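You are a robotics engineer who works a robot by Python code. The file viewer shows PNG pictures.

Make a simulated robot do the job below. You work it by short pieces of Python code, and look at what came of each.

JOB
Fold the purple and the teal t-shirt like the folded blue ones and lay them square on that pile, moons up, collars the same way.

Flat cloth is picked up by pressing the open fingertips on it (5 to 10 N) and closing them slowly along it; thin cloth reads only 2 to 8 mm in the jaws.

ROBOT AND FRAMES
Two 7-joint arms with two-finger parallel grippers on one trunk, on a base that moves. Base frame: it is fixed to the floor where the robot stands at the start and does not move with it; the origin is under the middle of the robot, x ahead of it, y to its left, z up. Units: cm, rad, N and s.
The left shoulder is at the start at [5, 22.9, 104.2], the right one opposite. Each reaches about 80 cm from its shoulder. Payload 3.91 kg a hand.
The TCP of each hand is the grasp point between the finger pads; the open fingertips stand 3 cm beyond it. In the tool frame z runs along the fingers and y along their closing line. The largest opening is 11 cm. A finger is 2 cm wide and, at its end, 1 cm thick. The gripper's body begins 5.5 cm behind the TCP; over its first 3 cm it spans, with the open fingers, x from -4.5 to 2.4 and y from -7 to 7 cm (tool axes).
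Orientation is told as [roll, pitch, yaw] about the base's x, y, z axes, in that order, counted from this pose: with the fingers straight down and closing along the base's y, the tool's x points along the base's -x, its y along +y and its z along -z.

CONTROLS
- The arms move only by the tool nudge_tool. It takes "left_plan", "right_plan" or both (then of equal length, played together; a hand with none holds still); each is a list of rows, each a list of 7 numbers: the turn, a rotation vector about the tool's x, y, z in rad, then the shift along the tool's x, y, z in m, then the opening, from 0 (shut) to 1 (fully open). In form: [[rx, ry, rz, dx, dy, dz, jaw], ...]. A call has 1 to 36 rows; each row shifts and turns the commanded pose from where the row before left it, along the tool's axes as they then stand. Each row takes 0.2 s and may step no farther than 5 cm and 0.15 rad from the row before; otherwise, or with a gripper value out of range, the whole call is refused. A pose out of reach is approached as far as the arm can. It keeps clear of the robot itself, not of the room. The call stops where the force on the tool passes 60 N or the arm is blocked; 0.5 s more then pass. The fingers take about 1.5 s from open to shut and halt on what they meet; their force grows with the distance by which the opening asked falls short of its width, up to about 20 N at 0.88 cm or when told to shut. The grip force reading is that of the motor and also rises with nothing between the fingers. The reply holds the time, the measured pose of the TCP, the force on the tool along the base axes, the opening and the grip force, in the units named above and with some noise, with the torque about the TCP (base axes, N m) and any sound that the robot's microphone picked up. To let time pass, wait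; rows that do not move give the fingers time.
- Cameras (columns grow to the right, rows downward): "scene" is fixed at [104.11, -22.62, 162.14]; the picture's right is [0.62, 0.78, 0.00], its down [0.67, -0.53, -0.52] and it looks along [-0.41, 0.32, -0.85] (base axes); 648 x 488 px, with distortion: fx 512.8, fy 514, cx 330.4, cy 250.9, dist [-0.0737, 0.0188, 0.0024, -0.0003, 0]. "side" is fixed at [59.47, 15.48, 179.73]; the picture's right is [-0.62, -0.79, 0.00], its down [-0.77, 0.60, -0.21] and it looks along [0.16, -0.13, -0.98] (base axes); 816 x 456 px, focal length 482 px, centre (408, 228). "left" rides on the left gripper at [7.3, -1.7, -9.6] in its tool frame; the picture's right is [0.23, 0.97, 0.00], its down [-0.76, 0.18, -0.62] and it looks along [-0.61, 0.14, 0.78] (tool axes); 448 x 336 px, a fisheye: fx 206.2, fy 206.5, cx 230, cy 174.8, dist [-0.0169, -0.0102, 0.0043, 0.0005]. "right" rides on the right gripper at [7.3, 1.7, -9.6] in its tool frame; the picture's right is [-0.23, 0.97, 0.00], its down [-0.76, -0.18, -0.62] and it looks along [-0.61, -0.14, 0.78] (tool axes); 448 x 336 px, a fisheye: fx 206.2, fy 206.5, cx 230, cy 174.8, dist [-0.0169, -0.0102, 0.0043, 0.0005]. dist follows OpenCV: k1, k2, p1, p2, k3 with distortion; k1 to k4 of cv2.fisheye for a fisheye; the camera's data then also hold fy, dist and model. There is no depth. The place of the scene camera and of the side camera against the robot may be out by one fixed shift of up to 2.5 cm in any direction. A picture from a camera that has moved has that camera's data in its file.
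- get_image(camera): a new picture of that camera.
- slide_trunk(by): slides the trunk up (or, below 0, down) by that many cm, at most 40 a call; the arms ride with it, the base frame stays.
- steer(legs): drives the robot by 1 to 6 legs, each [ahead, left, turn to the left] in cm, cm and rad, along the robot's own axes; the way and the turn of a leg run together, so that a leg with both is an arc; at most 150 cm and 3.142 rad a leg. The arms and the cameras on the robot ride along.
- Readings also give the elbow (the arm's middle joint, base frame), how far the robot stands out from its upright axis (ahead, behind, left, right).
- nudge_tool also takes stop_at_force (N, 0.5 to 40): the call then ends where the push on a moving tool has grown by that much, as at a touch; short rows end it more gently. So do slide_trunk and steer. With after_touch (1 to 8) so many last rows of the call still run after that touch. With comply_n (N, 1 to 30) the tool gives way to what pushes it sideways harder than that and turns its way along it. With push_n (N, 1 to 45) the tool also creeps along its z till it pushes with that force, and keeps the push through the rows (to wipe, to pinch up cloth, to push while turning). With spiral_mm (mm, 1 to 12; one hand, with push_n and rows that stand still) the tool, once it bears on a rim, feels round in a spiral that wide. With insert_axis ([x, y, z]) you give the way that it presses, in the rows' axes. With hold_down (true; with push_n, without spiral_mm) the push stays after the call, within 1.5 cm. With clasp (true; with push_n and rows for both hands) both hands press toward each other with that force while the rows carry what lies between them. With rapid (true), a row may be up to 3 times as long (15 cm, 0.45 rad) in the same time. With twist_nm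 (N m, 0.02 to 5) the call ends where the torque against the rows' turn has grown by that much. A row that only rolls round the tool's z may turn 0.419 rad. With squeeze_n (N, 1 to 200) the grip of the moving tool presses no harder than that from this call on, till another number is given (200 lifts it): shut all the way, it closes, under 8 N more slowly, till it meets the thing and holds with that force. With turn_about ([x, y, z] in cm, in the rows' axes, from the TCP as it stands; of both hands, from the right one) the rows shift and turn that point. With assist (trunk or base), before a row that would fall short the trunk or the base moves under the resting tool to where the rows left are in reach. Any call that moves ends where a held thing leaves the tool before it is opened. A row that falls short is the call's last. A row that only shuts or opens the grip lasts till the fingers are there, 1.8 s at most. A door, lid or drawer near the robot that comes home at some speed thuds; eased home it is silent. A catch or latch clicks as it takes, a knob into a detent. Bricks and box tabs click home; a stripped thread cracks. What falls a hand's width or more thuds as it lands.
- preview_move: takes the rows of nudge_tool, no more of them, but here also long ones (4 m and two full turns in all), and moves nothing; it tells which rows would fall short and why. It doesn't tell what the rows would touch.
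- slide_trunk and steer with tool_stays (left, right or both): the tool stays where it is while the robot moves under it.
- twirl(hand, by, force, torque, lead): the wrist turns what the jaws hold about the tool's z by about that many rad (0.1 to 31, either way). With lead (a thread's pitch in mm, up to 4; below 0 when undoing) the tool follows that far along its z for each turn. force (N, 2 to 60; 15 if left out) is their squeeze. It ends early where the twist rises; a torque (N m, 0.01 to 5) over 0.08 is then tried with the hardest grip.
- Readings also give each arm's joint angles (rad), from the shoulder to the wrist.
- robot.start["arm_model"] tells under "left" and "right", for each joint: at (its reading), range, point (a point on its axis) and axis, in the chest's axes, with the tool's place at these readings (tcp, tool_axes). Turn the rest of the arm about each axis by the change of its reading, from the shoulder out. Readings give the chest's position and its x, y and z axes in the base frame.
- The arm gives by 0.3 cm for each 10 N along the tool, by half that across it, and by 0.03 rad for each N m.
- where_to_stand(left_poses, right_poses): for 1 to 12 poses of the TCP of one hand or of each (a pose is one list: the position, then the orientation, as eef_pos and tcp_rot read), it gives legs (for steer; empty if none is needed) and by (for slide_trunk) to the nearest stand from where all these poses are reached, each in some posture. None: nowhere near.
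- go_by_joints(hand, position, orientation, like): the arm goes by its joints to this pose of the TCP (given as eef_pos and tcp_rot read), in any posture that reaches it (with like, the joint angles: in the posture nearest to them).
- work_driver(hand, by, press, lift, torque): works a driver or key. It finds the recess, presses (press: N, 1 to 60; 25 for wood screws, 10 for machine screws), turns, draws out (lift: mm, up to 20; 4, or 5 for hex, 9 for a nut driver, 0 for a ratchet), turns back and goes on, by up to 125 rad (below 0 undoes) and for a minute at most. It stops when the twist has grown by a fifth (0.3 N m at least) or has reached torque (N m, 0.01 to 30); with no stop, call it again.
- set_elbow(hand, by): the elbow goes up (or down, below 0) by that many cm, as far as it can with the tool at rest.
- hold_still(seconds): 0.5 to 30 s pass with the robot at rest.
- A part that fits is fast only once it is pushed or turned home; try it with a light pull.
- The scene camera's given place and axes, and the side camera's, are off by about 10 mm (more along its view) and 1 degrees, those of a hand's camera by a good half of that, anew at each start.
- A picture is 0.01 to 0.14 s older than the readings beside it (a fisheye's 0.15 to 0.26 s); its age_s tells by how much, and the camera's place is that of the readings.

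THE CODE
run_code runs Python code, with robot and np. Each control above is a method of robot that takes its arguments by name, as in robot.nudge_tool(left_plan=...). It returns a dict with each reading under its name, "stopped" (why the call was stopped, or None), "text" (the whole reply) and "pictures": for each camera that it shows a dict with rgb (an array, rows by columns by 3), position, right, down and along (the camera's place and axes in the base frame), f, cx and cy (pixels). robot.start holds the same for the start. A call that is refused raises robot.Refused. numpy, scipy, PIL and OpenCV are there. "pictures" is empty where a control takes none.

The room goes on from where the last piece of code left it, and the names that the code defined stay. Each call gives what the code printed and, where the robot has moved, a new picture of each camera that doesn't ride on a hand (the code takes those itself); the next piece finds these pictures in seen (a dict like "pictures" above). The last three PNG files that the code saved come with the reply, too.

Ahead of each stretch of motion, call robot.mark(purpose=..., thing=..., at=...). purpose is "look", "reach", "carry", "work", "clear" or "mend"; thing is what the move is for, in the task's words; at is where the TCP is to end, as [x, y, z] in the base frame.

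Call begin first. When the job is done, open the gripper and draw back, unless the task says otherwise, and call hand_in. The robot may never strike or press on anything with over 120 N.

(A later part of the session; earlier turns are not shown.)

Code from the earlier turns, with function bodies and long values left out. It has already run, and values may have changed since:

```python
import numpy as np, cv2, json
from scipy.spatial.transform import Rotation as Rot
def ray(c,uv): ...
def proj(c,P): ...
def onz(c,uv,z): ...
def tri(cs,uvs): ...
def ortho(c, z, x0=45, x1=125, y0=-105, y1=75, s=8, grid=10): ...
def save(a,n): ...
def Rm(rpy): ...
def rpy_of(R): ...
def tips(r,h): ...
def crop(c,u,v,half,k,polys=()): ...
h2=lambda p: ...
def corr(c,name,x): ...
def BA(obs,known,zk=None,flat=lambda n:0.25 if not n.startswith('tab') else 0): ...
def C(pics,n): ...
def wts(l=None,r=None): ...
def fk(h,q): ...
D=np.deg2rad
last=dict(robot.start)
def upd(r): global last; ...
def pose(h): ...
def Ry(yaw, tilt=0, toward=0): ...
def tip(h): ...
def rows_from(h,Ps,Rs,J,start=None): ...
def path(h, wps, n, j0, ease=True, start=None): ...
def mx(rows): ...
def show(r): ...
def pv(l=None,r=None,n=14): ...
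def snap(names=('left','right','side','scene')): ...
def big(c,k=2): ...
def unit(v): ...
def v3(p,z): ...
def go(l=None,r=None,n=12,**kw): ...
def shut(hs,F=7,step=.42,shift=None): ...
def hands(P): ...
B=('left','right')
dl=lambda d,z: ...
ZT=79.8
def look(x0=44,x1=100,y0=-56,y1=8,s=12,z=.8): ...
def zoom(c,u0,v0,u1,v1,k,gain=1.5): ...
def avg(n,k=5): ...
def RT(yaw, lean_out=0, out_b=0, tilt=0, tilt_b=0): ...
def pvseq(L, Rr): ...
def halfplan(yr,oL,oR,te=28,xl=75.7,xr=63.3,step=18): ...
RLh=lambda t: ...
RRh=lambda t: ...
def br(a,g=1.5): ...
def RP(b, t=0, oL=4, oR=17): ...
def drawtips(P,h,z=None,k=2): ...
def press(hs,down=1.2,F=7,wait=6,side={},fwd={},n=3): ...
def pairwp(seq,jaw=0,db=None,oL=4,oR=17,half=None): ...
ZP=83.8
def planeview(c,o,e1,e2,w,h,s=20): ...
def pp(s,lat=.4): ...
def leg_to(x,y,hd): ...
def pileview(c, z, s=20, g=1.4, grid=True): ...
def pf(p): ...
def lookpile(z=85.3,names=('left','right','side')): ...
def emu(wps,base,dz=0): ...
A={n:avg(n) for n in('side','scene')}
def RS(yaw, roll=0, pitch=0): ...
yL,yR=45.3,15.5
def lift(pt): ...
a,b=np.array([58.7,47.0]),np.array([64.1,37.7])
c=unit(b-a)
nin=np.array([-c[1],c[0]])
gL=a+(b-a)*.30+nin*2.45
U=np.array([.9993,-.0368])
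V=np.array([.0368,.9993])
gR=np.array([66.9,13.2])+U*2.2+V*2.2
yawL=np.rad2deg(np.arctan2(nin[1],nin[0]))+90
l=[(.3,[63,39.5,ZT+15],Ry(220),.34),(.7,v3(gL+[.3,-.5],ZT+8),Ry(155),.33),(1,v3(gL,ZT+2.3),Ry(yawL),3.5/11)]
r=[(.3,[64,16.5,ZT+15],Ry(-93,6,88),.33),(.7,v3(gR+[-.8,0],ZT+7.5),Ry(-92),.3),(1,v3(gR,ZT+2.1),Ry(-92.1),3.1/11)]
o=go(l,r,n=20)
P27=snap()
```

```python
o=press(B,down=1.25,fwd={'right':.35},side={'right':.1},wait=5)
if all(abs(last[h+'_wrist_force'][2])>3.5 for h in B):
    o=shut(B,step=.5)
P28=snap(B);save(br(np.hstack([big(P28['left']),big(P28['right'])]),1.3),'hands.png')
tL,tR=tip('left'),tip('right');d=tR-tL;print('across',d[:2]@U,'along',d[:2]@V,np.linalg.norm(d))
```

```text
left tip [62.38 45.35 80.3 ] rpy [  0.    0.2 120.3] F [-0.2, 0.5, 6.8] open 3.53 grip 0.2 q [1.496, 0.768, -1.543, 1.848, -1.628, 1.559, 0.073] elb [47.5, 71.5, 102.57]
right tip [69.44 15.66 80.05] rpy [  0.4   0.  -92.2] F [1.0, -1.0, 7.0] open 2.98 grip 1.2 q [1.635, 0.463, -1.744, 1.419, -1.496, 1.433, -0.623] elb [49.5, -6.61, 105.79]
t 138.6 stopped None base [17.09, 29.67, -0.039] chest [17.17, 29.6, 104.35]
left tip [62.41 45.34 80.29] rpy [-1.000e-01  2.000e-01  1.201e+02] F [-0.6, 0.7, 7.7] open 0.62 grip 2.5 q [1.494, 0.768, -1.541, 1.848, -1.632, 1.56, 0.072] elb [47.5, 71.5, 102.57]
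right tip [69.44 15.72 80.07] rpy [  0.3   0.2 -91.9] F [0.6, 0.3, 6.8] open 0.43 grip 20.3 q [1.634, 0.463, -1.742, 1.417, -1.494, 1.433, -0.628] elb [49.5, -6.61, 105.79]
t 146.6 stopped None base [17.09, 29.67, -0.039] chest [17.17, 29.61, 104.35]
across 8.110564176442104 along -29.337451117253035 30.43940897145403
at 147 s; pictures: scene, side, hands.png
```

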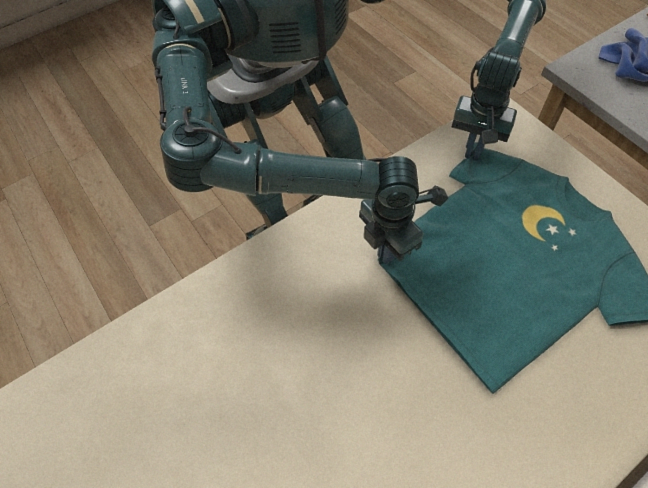

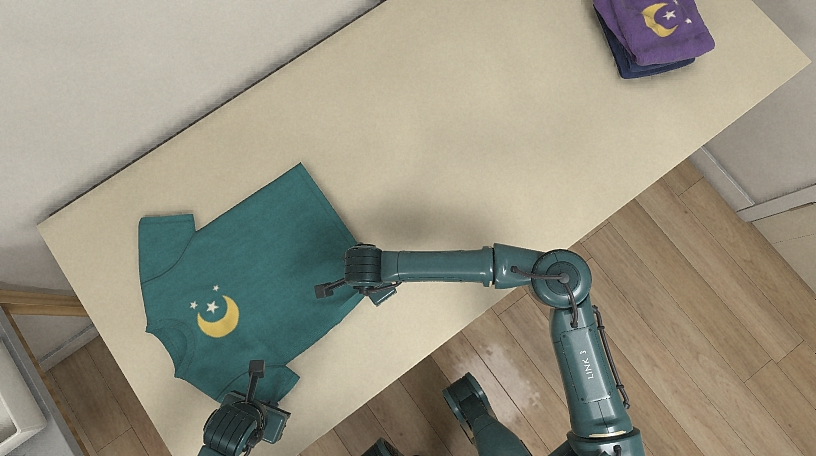

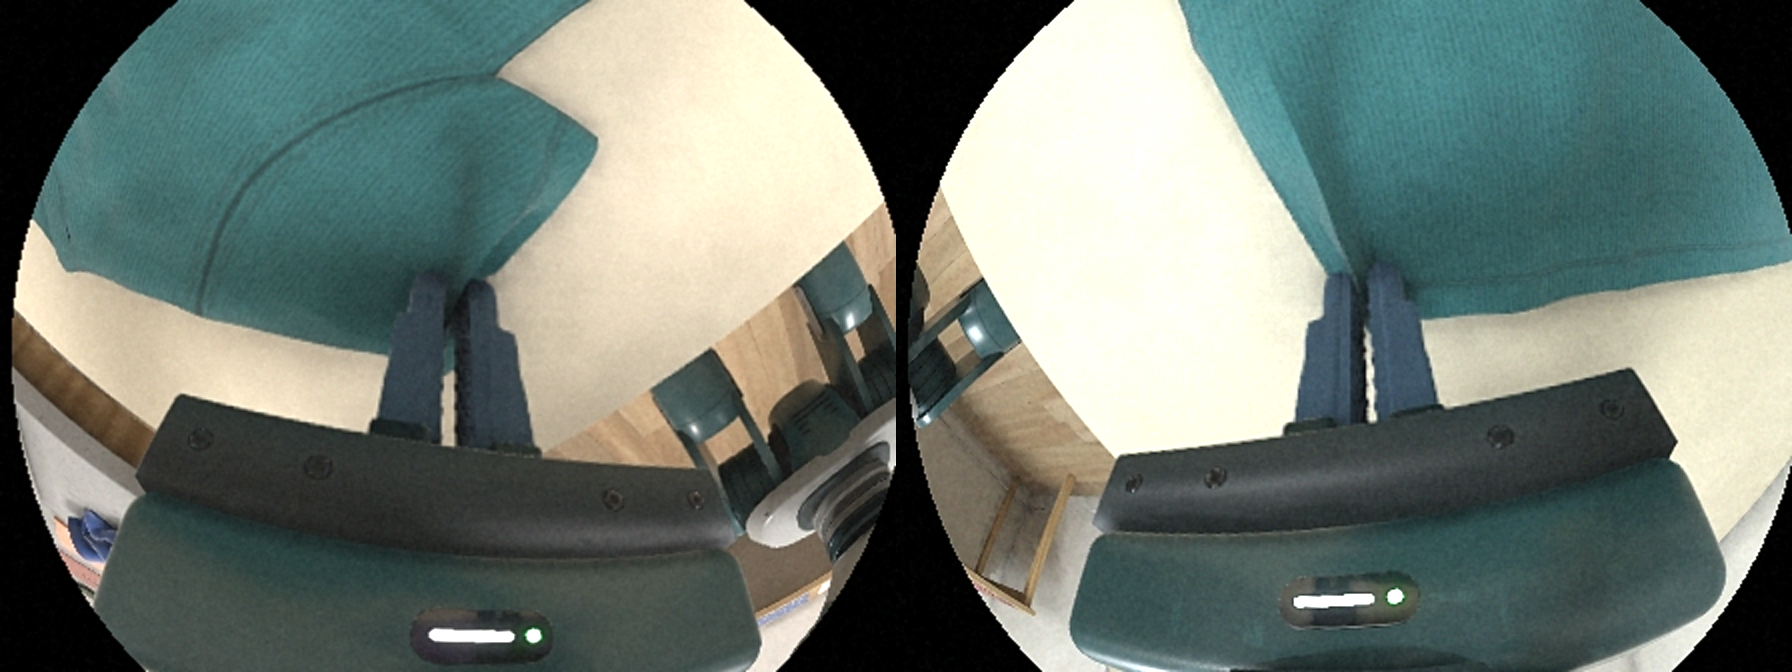

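```python
robot.mark(purpose="work",thing="teal t-shirt, lift to turn it face down",at=[46,45,133])
def twohand(t,x,y,H,th,RL,RR,al=29.15,ac=8.1,j=0):
    pL=np.array([x,y,ZT+H]);pR=pL+np.r_[U*ac*np.cos(D(th))-V*al,-ac*np.sin(D(th))]
    return (t,pL,RL,j),(t,pR,RR,j)
W=[twohand(.12,61.8,45.35,3.5,10,RS(118,2,0),RS(-92,0,0)),twohand(.35,58,45.5,11.5,38,RS(108,10,4),RS(-92,0,4)),twohand(.62,53,45.7,22.5,65,RS(98,19,11),RS(-92,0,11)),twohand(.85,48.8,45.8,32,82,RS(90,25,17),RS(-92,0,17)),twohand(1,47,45.9,37,88,RS(88,26,20),RS(-92,0,20))]
o=go([w[0] for w in W],[w[1] for w in W],n=24)
if last['left_opening']>.2 and last['right_opening']>.2:
    o=upd(robot.slide_trunk(by=13));show(o)
P29=snap();hands(P29)
```

```text
left tip [ 47.17  45.88 116.59] rpy [-21.1 -25.3  97.6] F [0.1, -0.4, -0.9] open 0.4 grip 20.2 q [2.829, 0.492, -1.815, 1.89, -0.878, 2.012, -0.307] elb [32.71, 64.91, 130.89]
right tip [ 46.17  16.83 108.36] rpy [ 19.7   0.6 -92. ] F [0.0, -0.1, -0.2] open 0.43 grip 19.8 q [2.295, 0.681, -1.304, 2.168, -1.026, 1.789, 0.023] elb [39.3, -12.19, 121.3]
t 151.9 stopped None base [17.09, 29.67, -0.039] chest [17.26, 29.61, 104.18]
left tip [ 47.14  45.9  129.48] rpy [-21.  -25.3  97.6] F [0.1, -0.5, -0.5] open 0.4 grip 20.0 q [2.829, 0.494, -1.815, 1.892, -0.878, 2.011, -0.305] elb [32.69, 64.88, 143.8]
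right tip [ 46.22  16.86 121.3 ] rpy [ 19.6   0.6 -92. ] F [0.0, 0.0, -0.3] open 0.43 grip 20.3 q [2.309, 0.684, -1.319, 2.168, -1.023, 1.778, 0.016] elb [38.99, -12.2, 134.51]
t 154.1 stopped None base [17.09, 29.67, -0.039] chest [17.25, 29.59, 117.14]
at 154 s; pictures: scene, side, hands.png
```

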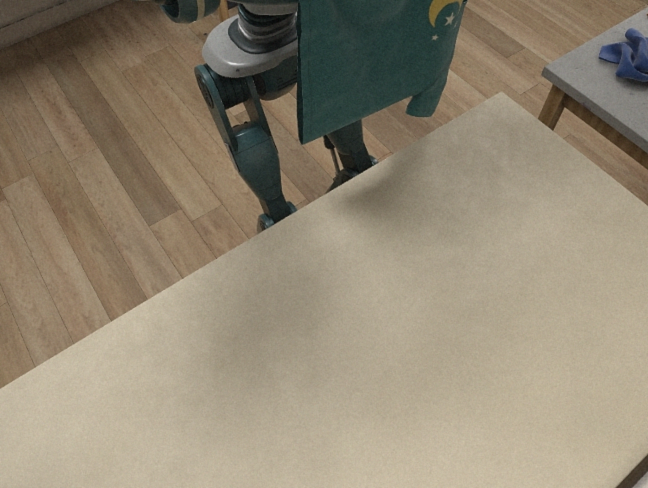

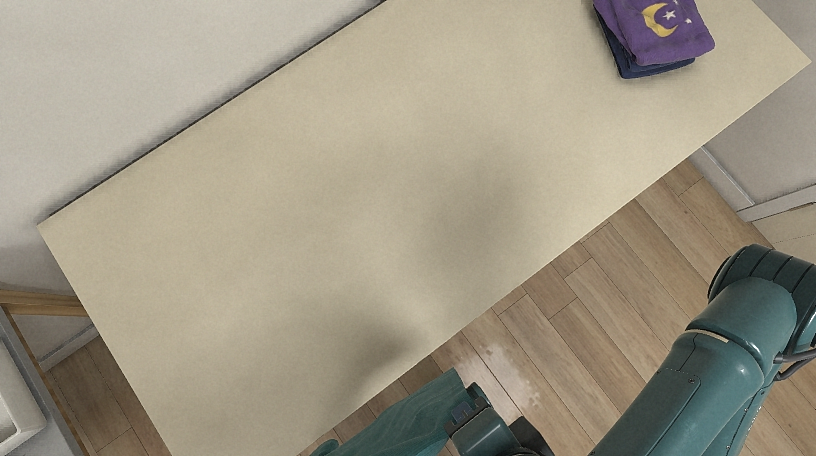

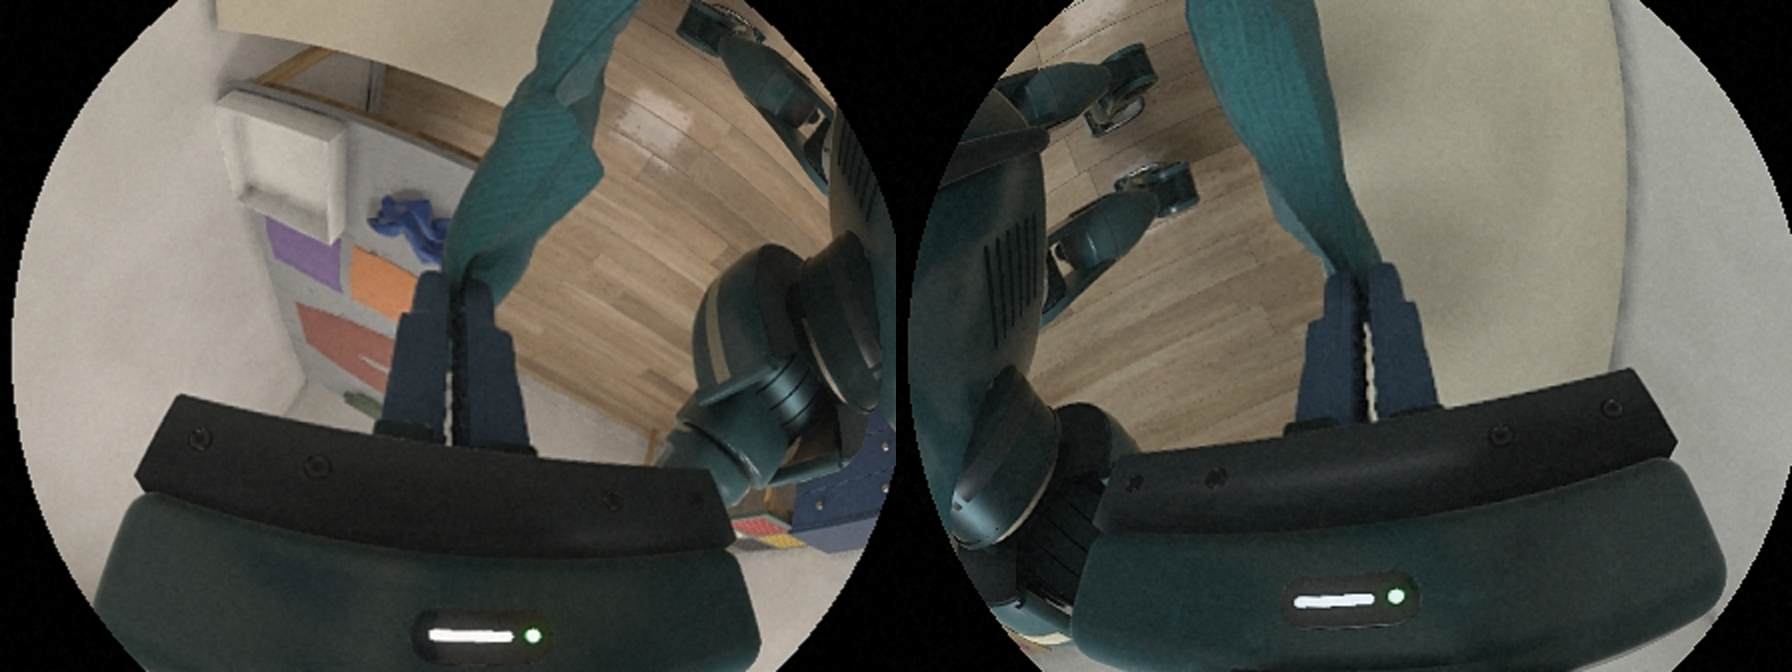

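```python
A={n:avg(n,3) for n in('scene',)}
tL,tR=tip('left'),tip('right')
o3=np.array([46.7,33,tL[2]-20])
save(planeview(C(A,'scene'),o3,np.r_[V,0],np.array([0,0,-1.]),28,34,16),'z.png')
def lay():
    return [twohand(.25,65,45.2,27,115,RS(80,20,22),RS(-92,0,22)),twohand(.5,77,44.8,17.5,138,RS(72,12,25),RS(-92,0,22)),twohand(.75,88,44.4,9.5,158,RS(63,5,27),RS(-92,0,20)),twohand(1,96.3,44.1,4.5,170,RS(58,0,28),RS(-92,0,18))]
W=lay()
for bx in(28,29):
    print(pvseq(emu([w[0] for w in W],(bx,29.2,-2.2),-16.5),emu([w[1] for w in W],(bx,29.2,-2.2),-16.5))[:400])
```

```text
every row is in reach
every row is in reach
at 155 s; pictures: scene, side, z.png
```

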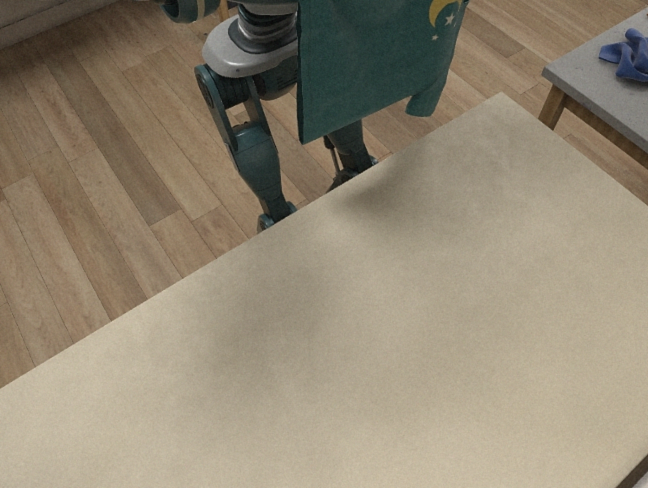

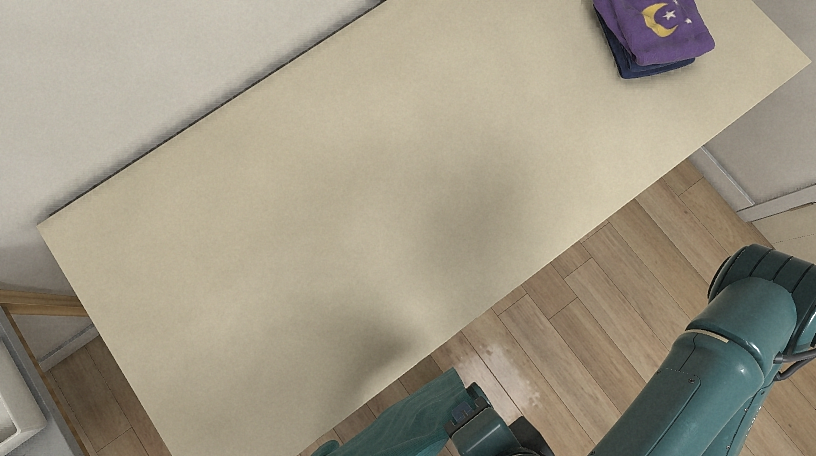

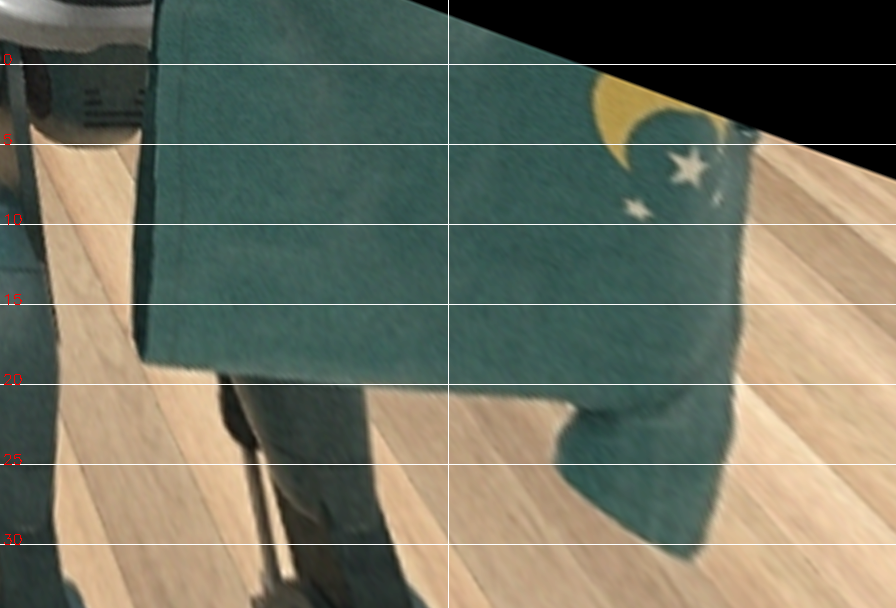

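```python
c=C(A,'scene');pt=onz(c,(431,116),83)[0];ph=onz(c,(304,143),92)[0];print(pt,onz(c,(407,113),88)[0],ph,onz(c,(411,96),92)[0])
if pt[0]<51.3 and ph[0]<50:
    robot.mark(purpose="work",thing="teal t-shirt, lay it face down on the table",at=[95,44,87])
    o=upd(robot.slide_trunk(by=-15));show(o)
    o=upd(robot.steer(legs=[[11.3,0,0]]));show(o)
    P30=snap();hands(P30)
```

```text
[50.45823587 44.21323204 83.        ] [50.10263968 36.79841495 88.        ] [46.83754329 13.79113658 92.        ] [49.95067091 37.39513849 92.        ]
left tip [ 47.1   45.9  114.59] rpy [-21.1 -25.3  97.6] F [0.1, -0.2, -0.4] open 0.4 grip 20.5 q [2.829, 0.492, -1.817, 1.89, -0.878, 2.012, -0.307] elb [32.69, 64.9, 128.89]
right tip [ 46.22  16.86 106.41] rpy [ 19.6   0.6 -92. ] F [-0.1, -0.1, -0.2] open 0.43 grip 20.2 q [2.309, 0.682, -1.319, 2.166, -1.023, 1.78, 0.014] elb [39.01, -12.22, 119.6]
t 157.1 stopped None base [17.09, 29.67, -0.039] chest [17.25, 29.6, 102.2]
left tip [ 58.36  45.53 114.53] rpy [-21.1 -25.3  97.7] F [0.2, -0.3, -0.4] open 0.4 grip 19.9 q [2.829, 0.494, -1.817, 1.892, -0.878, 2.011, -0.307] elb [43.93, 64.5, 128.91]
right tip [ 57.48  16.48 106.38] rpy [ 19.6   0.6 -91.9] F [0.1, 0.0, -0.2] open 0.43 grip 20.1 q [2.309, 0.682, -1.319, 2.166, -1.023, 1.778, 0.016] elb [50.29, -12.61, 119.59]
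t 158.6 stopped None base [28.31, 28.91, -0.035] chest [28.51, 29.18, 102.18]
at 159 s; pictures: scene, side, hands.png
```

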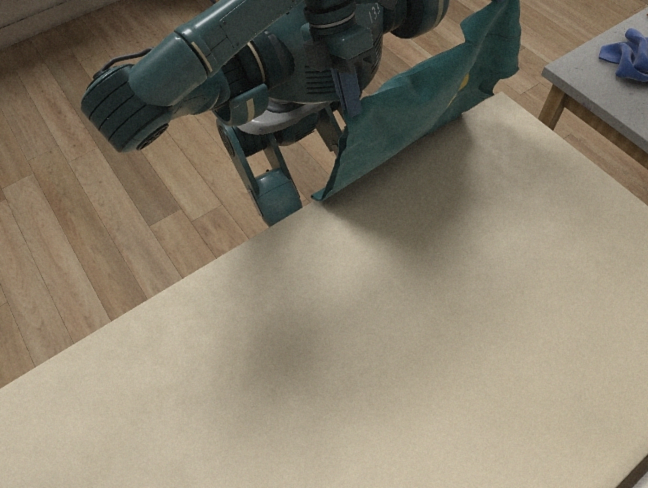

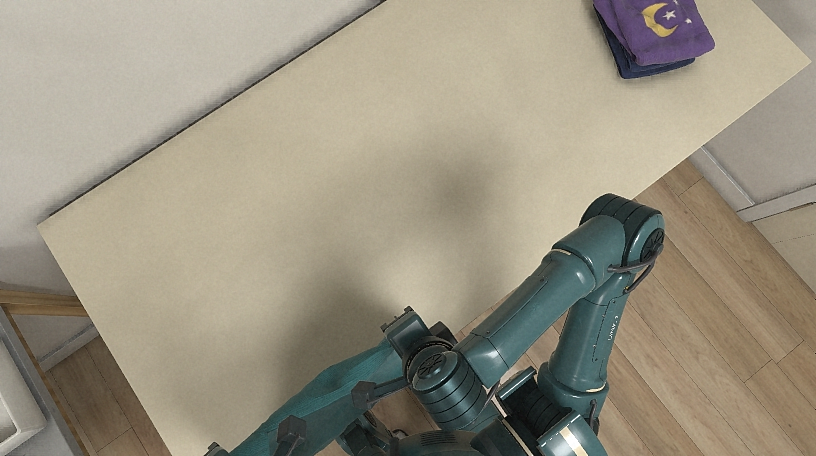

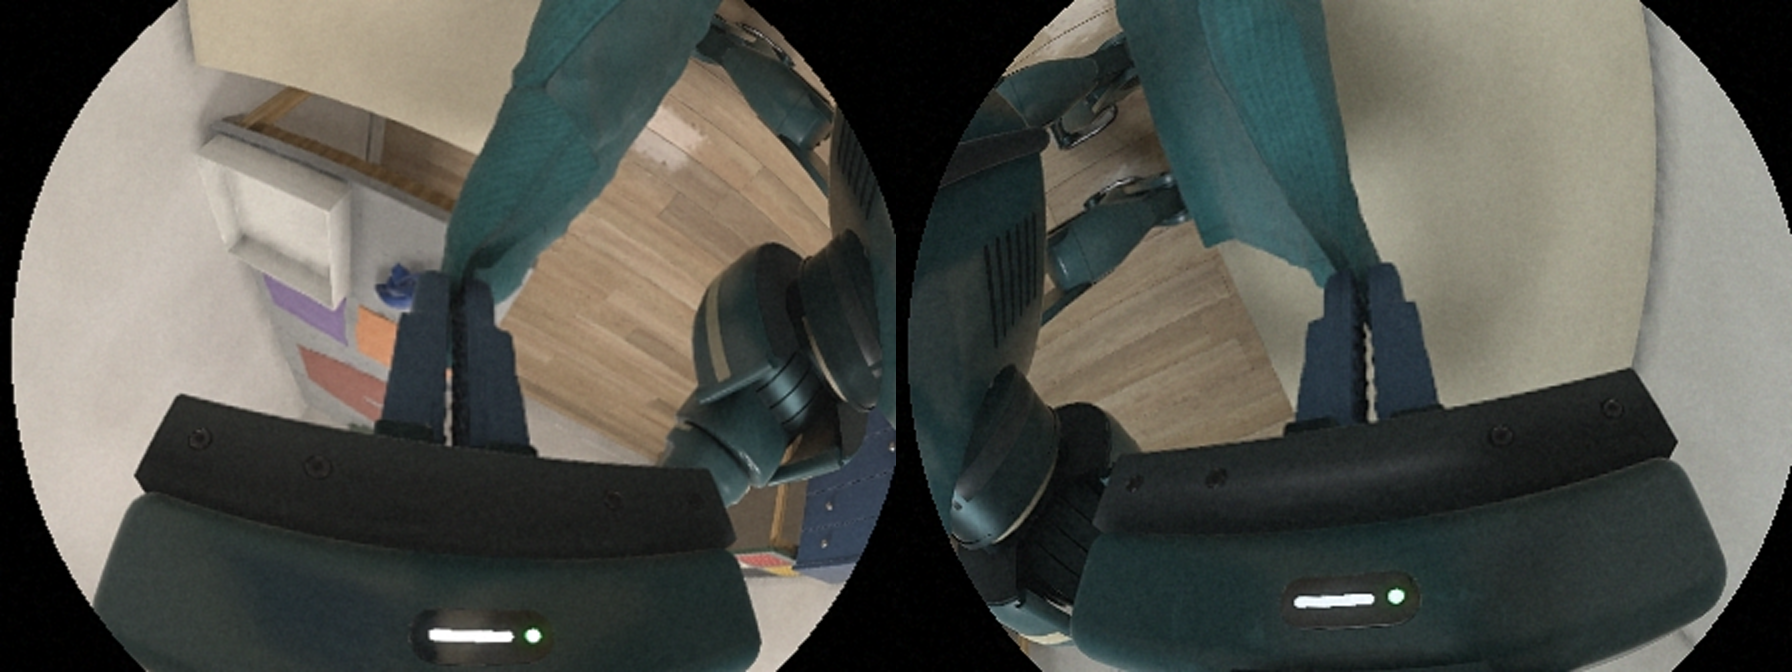

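```python
W=[twohand(.2,66,45.2,30.5,108,RS(83,22,22),RS(-92,0,21)),twohand(.45,76,44.8,23,126,RS(75,15,24),RS(-92,0,21)),twohand(.73,86.5,44.4,13,144,RS(66,7,26),RS(-92,0,20)),twohand(1,95,44.1,4.8,166,RS(59,0,27),RS(-92,0,17))]
o=go([w[0] for w in W],[w[1] for w in W],n=28)
P31=look(44,104,4,68,12,z=.4)
```

```text
left tip [95.   44.1  84.62] rpy [-23.6 -13.6  61.7] F [-0.2, -0.4, -0.1] open 0.4 grip 20.2 q [1.871, 0.459, -2.023, 1.281, -1.588, 1.037, -1.215] elb [62.3, 63.0, 109.79]
right tip [86.2  15.29 82.67] rpy [ 17.3   0.6 -91.9] F [-0.2, -0.1, 0.0] open 0.43 grip 19.8 q [1.691, 0.489, -1.703, 1.475, -1.709, 1.332, -0.559] elb [60.4, -7.7, 105.41]
t 167.0 stopped None base [28.36, 28.91, -0.035] chest [28.52, 29.18, 102.2]
at 167 s; pictures: scene, side, hands.png, o.png
```

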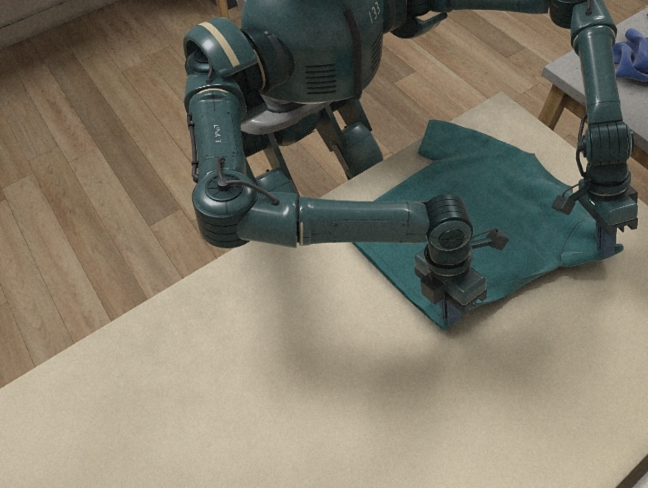

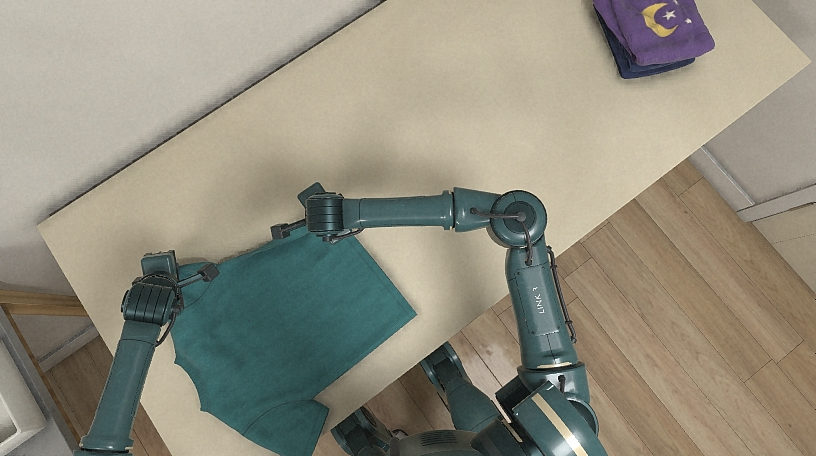

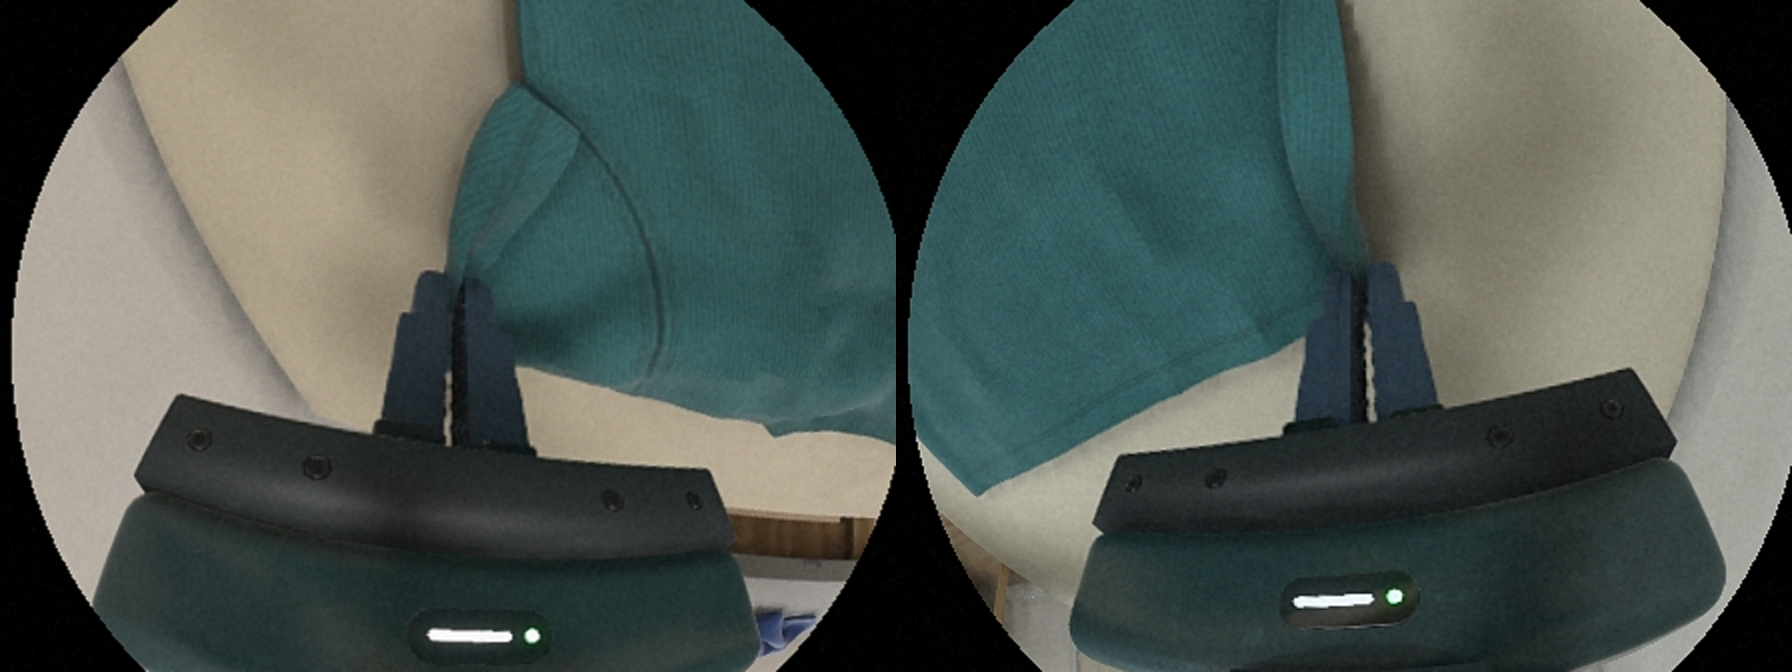

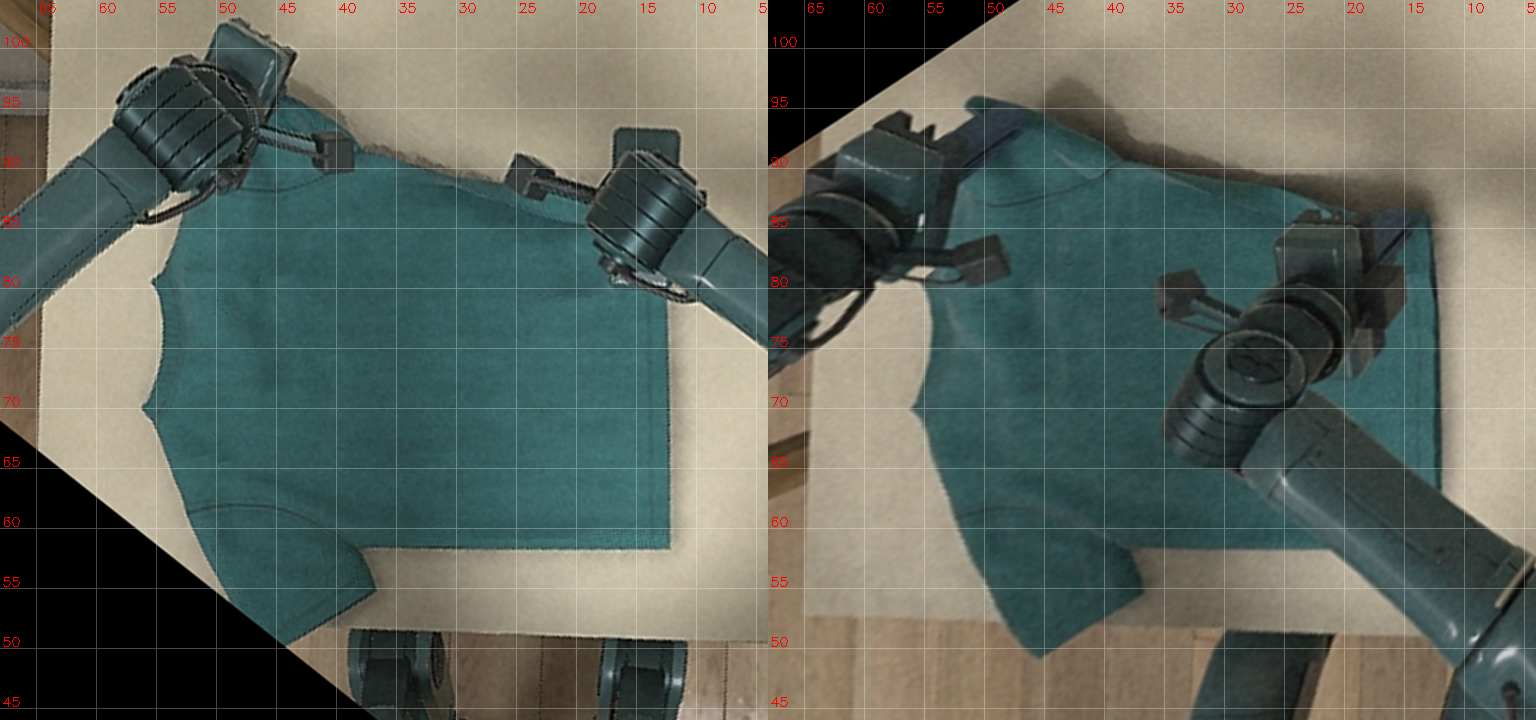

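```python
robot.mark(purpose="work",thing="teal t-shirt, fold the far side in",at=[76,44,85])
l=[(.14,[97.3,44.05,ZT+4.2],RS(58,0,27),0),(.34,[94.2,44.1,ZT+7.8],RS(70,0,22),0),(.56,[87,44.1,ZT+10.7],RS(88,0,15),0),(.78,[80,44.1,ZT+8.2],Ry(105,12,14),0),(1,[75.7,44.1,ZT+2.6],Ry(119,12,29),0)]
r=[(.14,[88.6,15.2,ZT+2.5],RS(-91,0,16),0),(.34,[88.2,15.2,ZT+3.6],RS(-90.5,0,15),0),(.56,[86.3,15.2,ZT+4.8],RS(-90,0,15),0),(.78,[84.3,15.2,ZT+4.1],RS(-90,0,15),0),(1,[83.0,15.2,ZT+2.2],RS(-90,0,15),0)]
o=go(l,r,n=21)
P32=look(44,104,4,68,12,z=.7)
```

```text
left tip [75.67 44.1  82.37] rpy [-12.1   0.  118.9] F [0.2, -0.3, -0.1] open 0.37 grip 20.0 q [2.058, 0.606, -2.117, 1.904, -1.482, 1.248, 0.175] elb [58.8, 67.18, 113.61]
right tip [82.95 15.22 82.01] rpy [ 14.9   0.3 -90.2] F [0.1, -0.1, 0.0] open 0.43 grip 19.8 q [1.71, 0.538, -1.73, 1.593, -1.674, 1.342, -0.527] elb [59.61, -8.99, 105.69]
t 171.8 stopped None base [28.36, 28.91, -0.035] chest [28.53, 29.18, 102.16]
at 172 s; pictures: scene, side, hands.png, o.png
```

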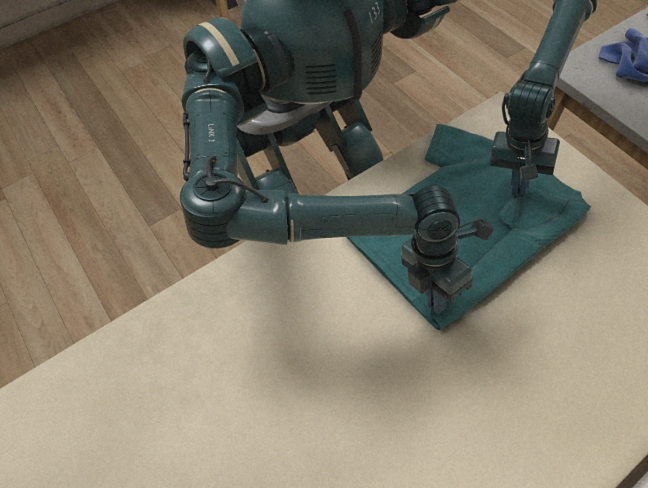

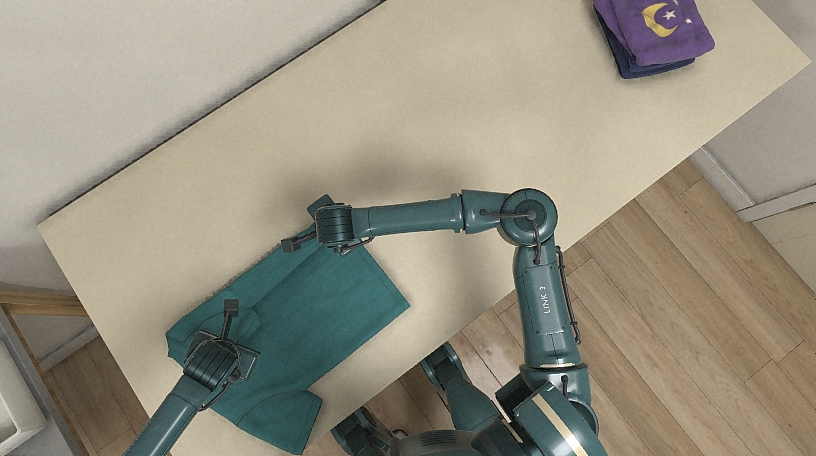

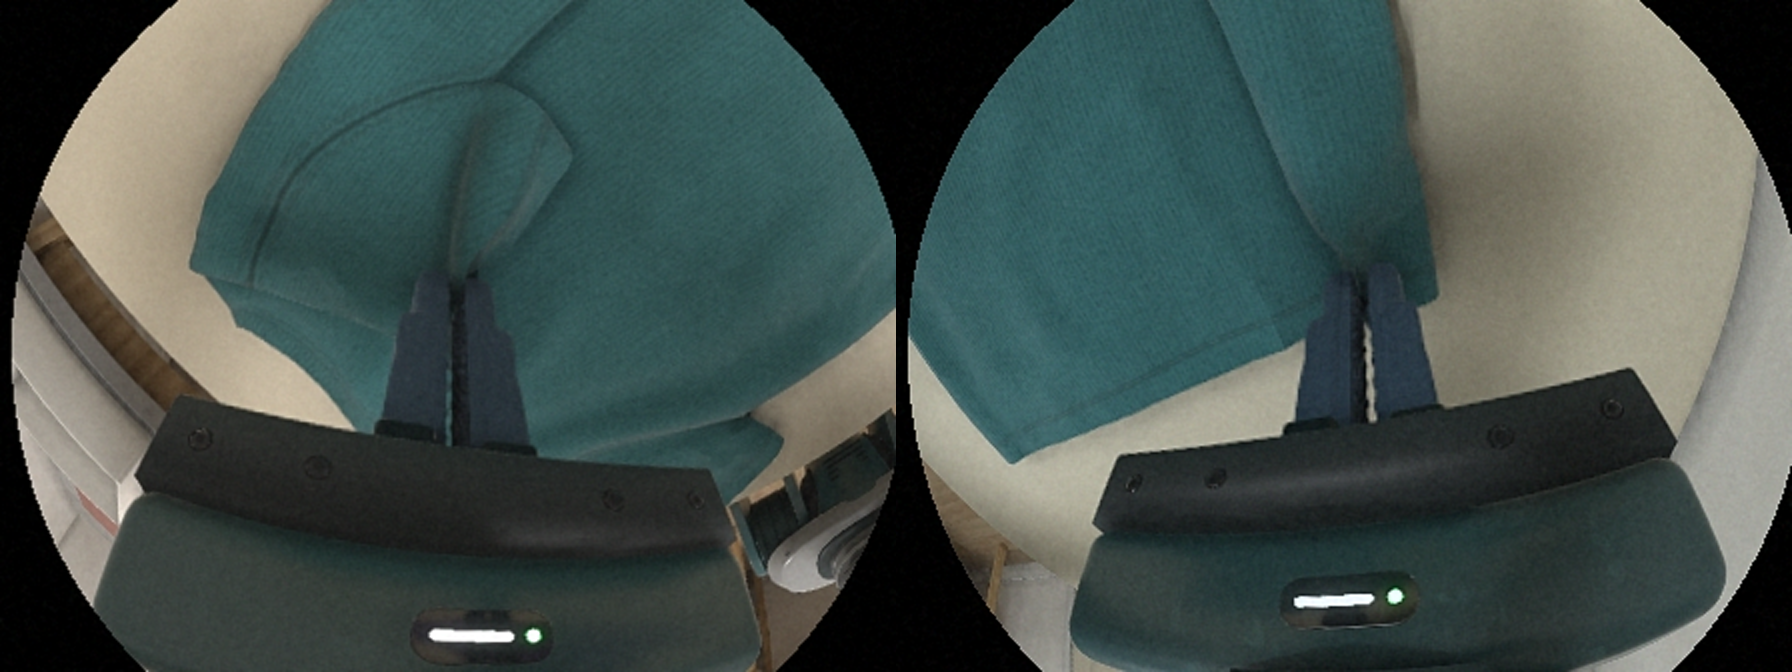

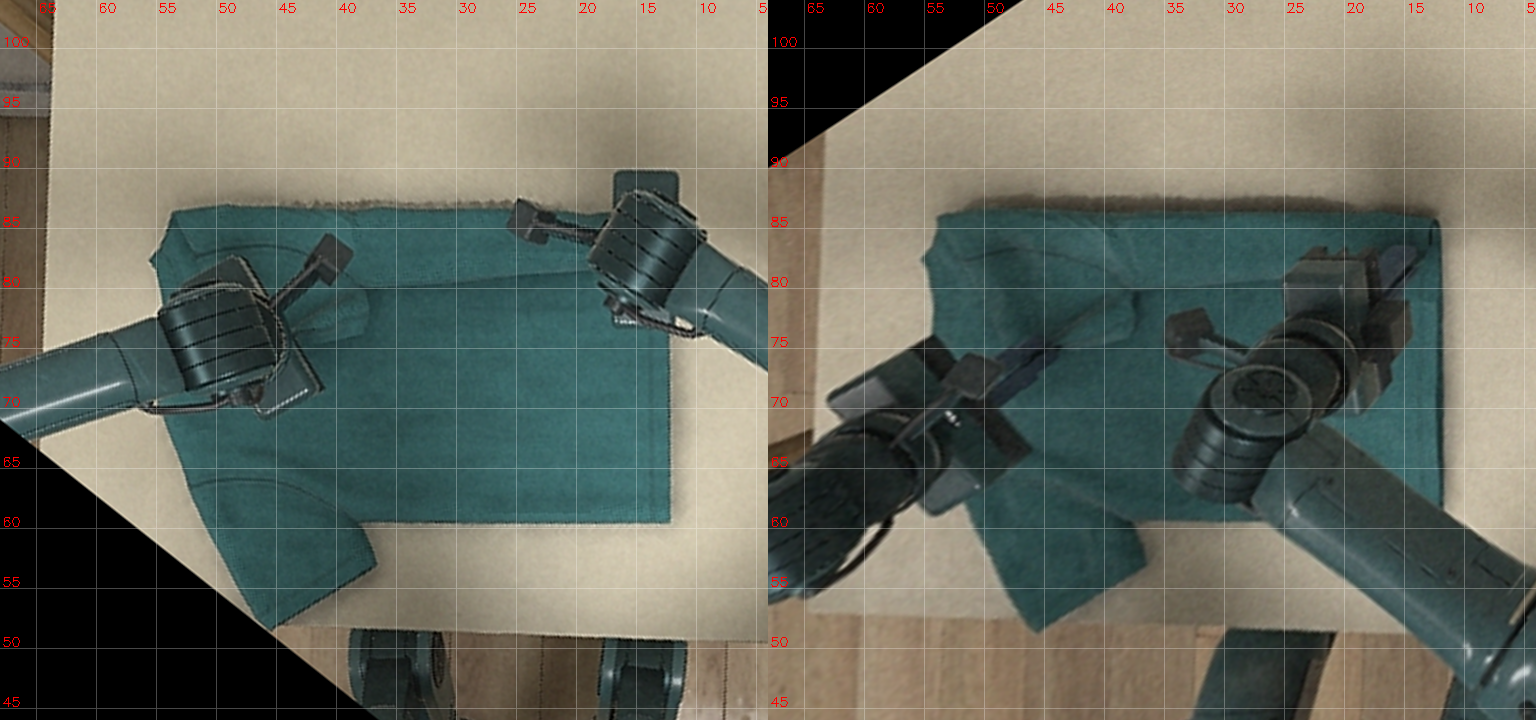

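```python
a,b=np.array([51.6,45.4]),np.array([57.0,36.7])
c=unit(b-a);nin=np.array([-c[1],c[0]])
gL=a+(b-a)*.37+nin*2.25;gR=np.array([60.5+2.1,12.3+2.3])
yawL=np.rad2deg(np.arctan2(nin[1],nin[0]))+90;print(gL,gR,yawL)
robot.mark(purpose="clear",thing="teal t-shirt, far flap",at=[72,44,89])
l=[(.25,[74.4,44.1,ZT+2.2],Ry(120,10,30),0),(.65,[74.0,43.9,ZT+2.3],Ry(120,8,30),.28),(1,[71.5,43.8,ZT+6.5],Ry(120,5,30),.28)]
r=[(.25,[82.5,15.2,ZT+2.0],RS(-90,0,13),0),(.65,[82.2,15.2,ZT+2.1],RS(-90,0,10),.26),(1,[79.5,15.1,ZT+6.5],RS(-90,0,6),.26)]
o=go(l,r,n=9,ease=False)
robot.mark(purpose="reach",thing="teal t-shirt, near sleeve and hem corner",at=[float(gL[0]),float(gL[1]),83])
l=[(.65,v3(gL+[2.5,0],ZT+6),Ry(yawL),.28),(1,v3(gL,ZT+2.3),Ry(yawL),3.1/11)]
r=[(.65,v3(gR+[2.5,0],ZT+6),Ry(-90),.26),(1,v3(gR,ZT+2.1),Ry(-90),2.8/11)]
o=go(l,r,n=10)
P33=look(44,104,4,68,12,z=.7)
save(br(np.hstack([drawtips(P33,'left',ZT+.3),drawtips(P33,'right',ZT+.3)]),1.3),'hands.png')
```

```text
[55.50969037 43.36756644] [62.6 14.6] 121.82744657667311
left tip [71.59 43.76 86.38] rpy [ -5.1  -0.2 120.2] F [0.3, -0.4, -0.4] open 3.1 grip 0.0 q [2.133, 0.672, -2.047, 1.963, -1.292, 1.337, 0.152] elb [56.9, 69.0, 114.99]
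right tip [79.53 15.12 86.36] rpy [  5.8  -0.2 -89.8] F [0.1, 0.1, 0.1] open 2.88 grip 0.2 q [1.775, 0.534, -1.667, 1.574, -1.482, 1.527, -0.578] elb [59.3, -8.9, 107.68]
t 174.3 stopped None base [28.36, 28.91, -0.035] chest [28.54, 29.18, 102.21]
left tip [55.37 43.39 82.09] rpy [2.000e-01 1.000e-01 1.215e+02] F [0.1, -0.4, -0.2] open 3.1 grip 0.0 q [2.168, 0.777, -2.084, 2.51, -1.367, 1.199, 0.6] elb [54.91, 71.69, 114.5]
right tip [62.61 14.49 81.86] rpy [  0.2  -0.1 -89.8] F [-0.1, -0.2, 0.1] open 2.88 grip 0.1 q [1.747, 0.759, -1.702, 2.208, -1.477, 1.489, -0.173] elb [55.51, -14.62, 106.11]
t 176.6 stopped None base [28.36, 28.91, -0.035] chest [28.53, 29.18, 102.2]
at 177 s; pictures: scene, side, o.png, hands.png
```

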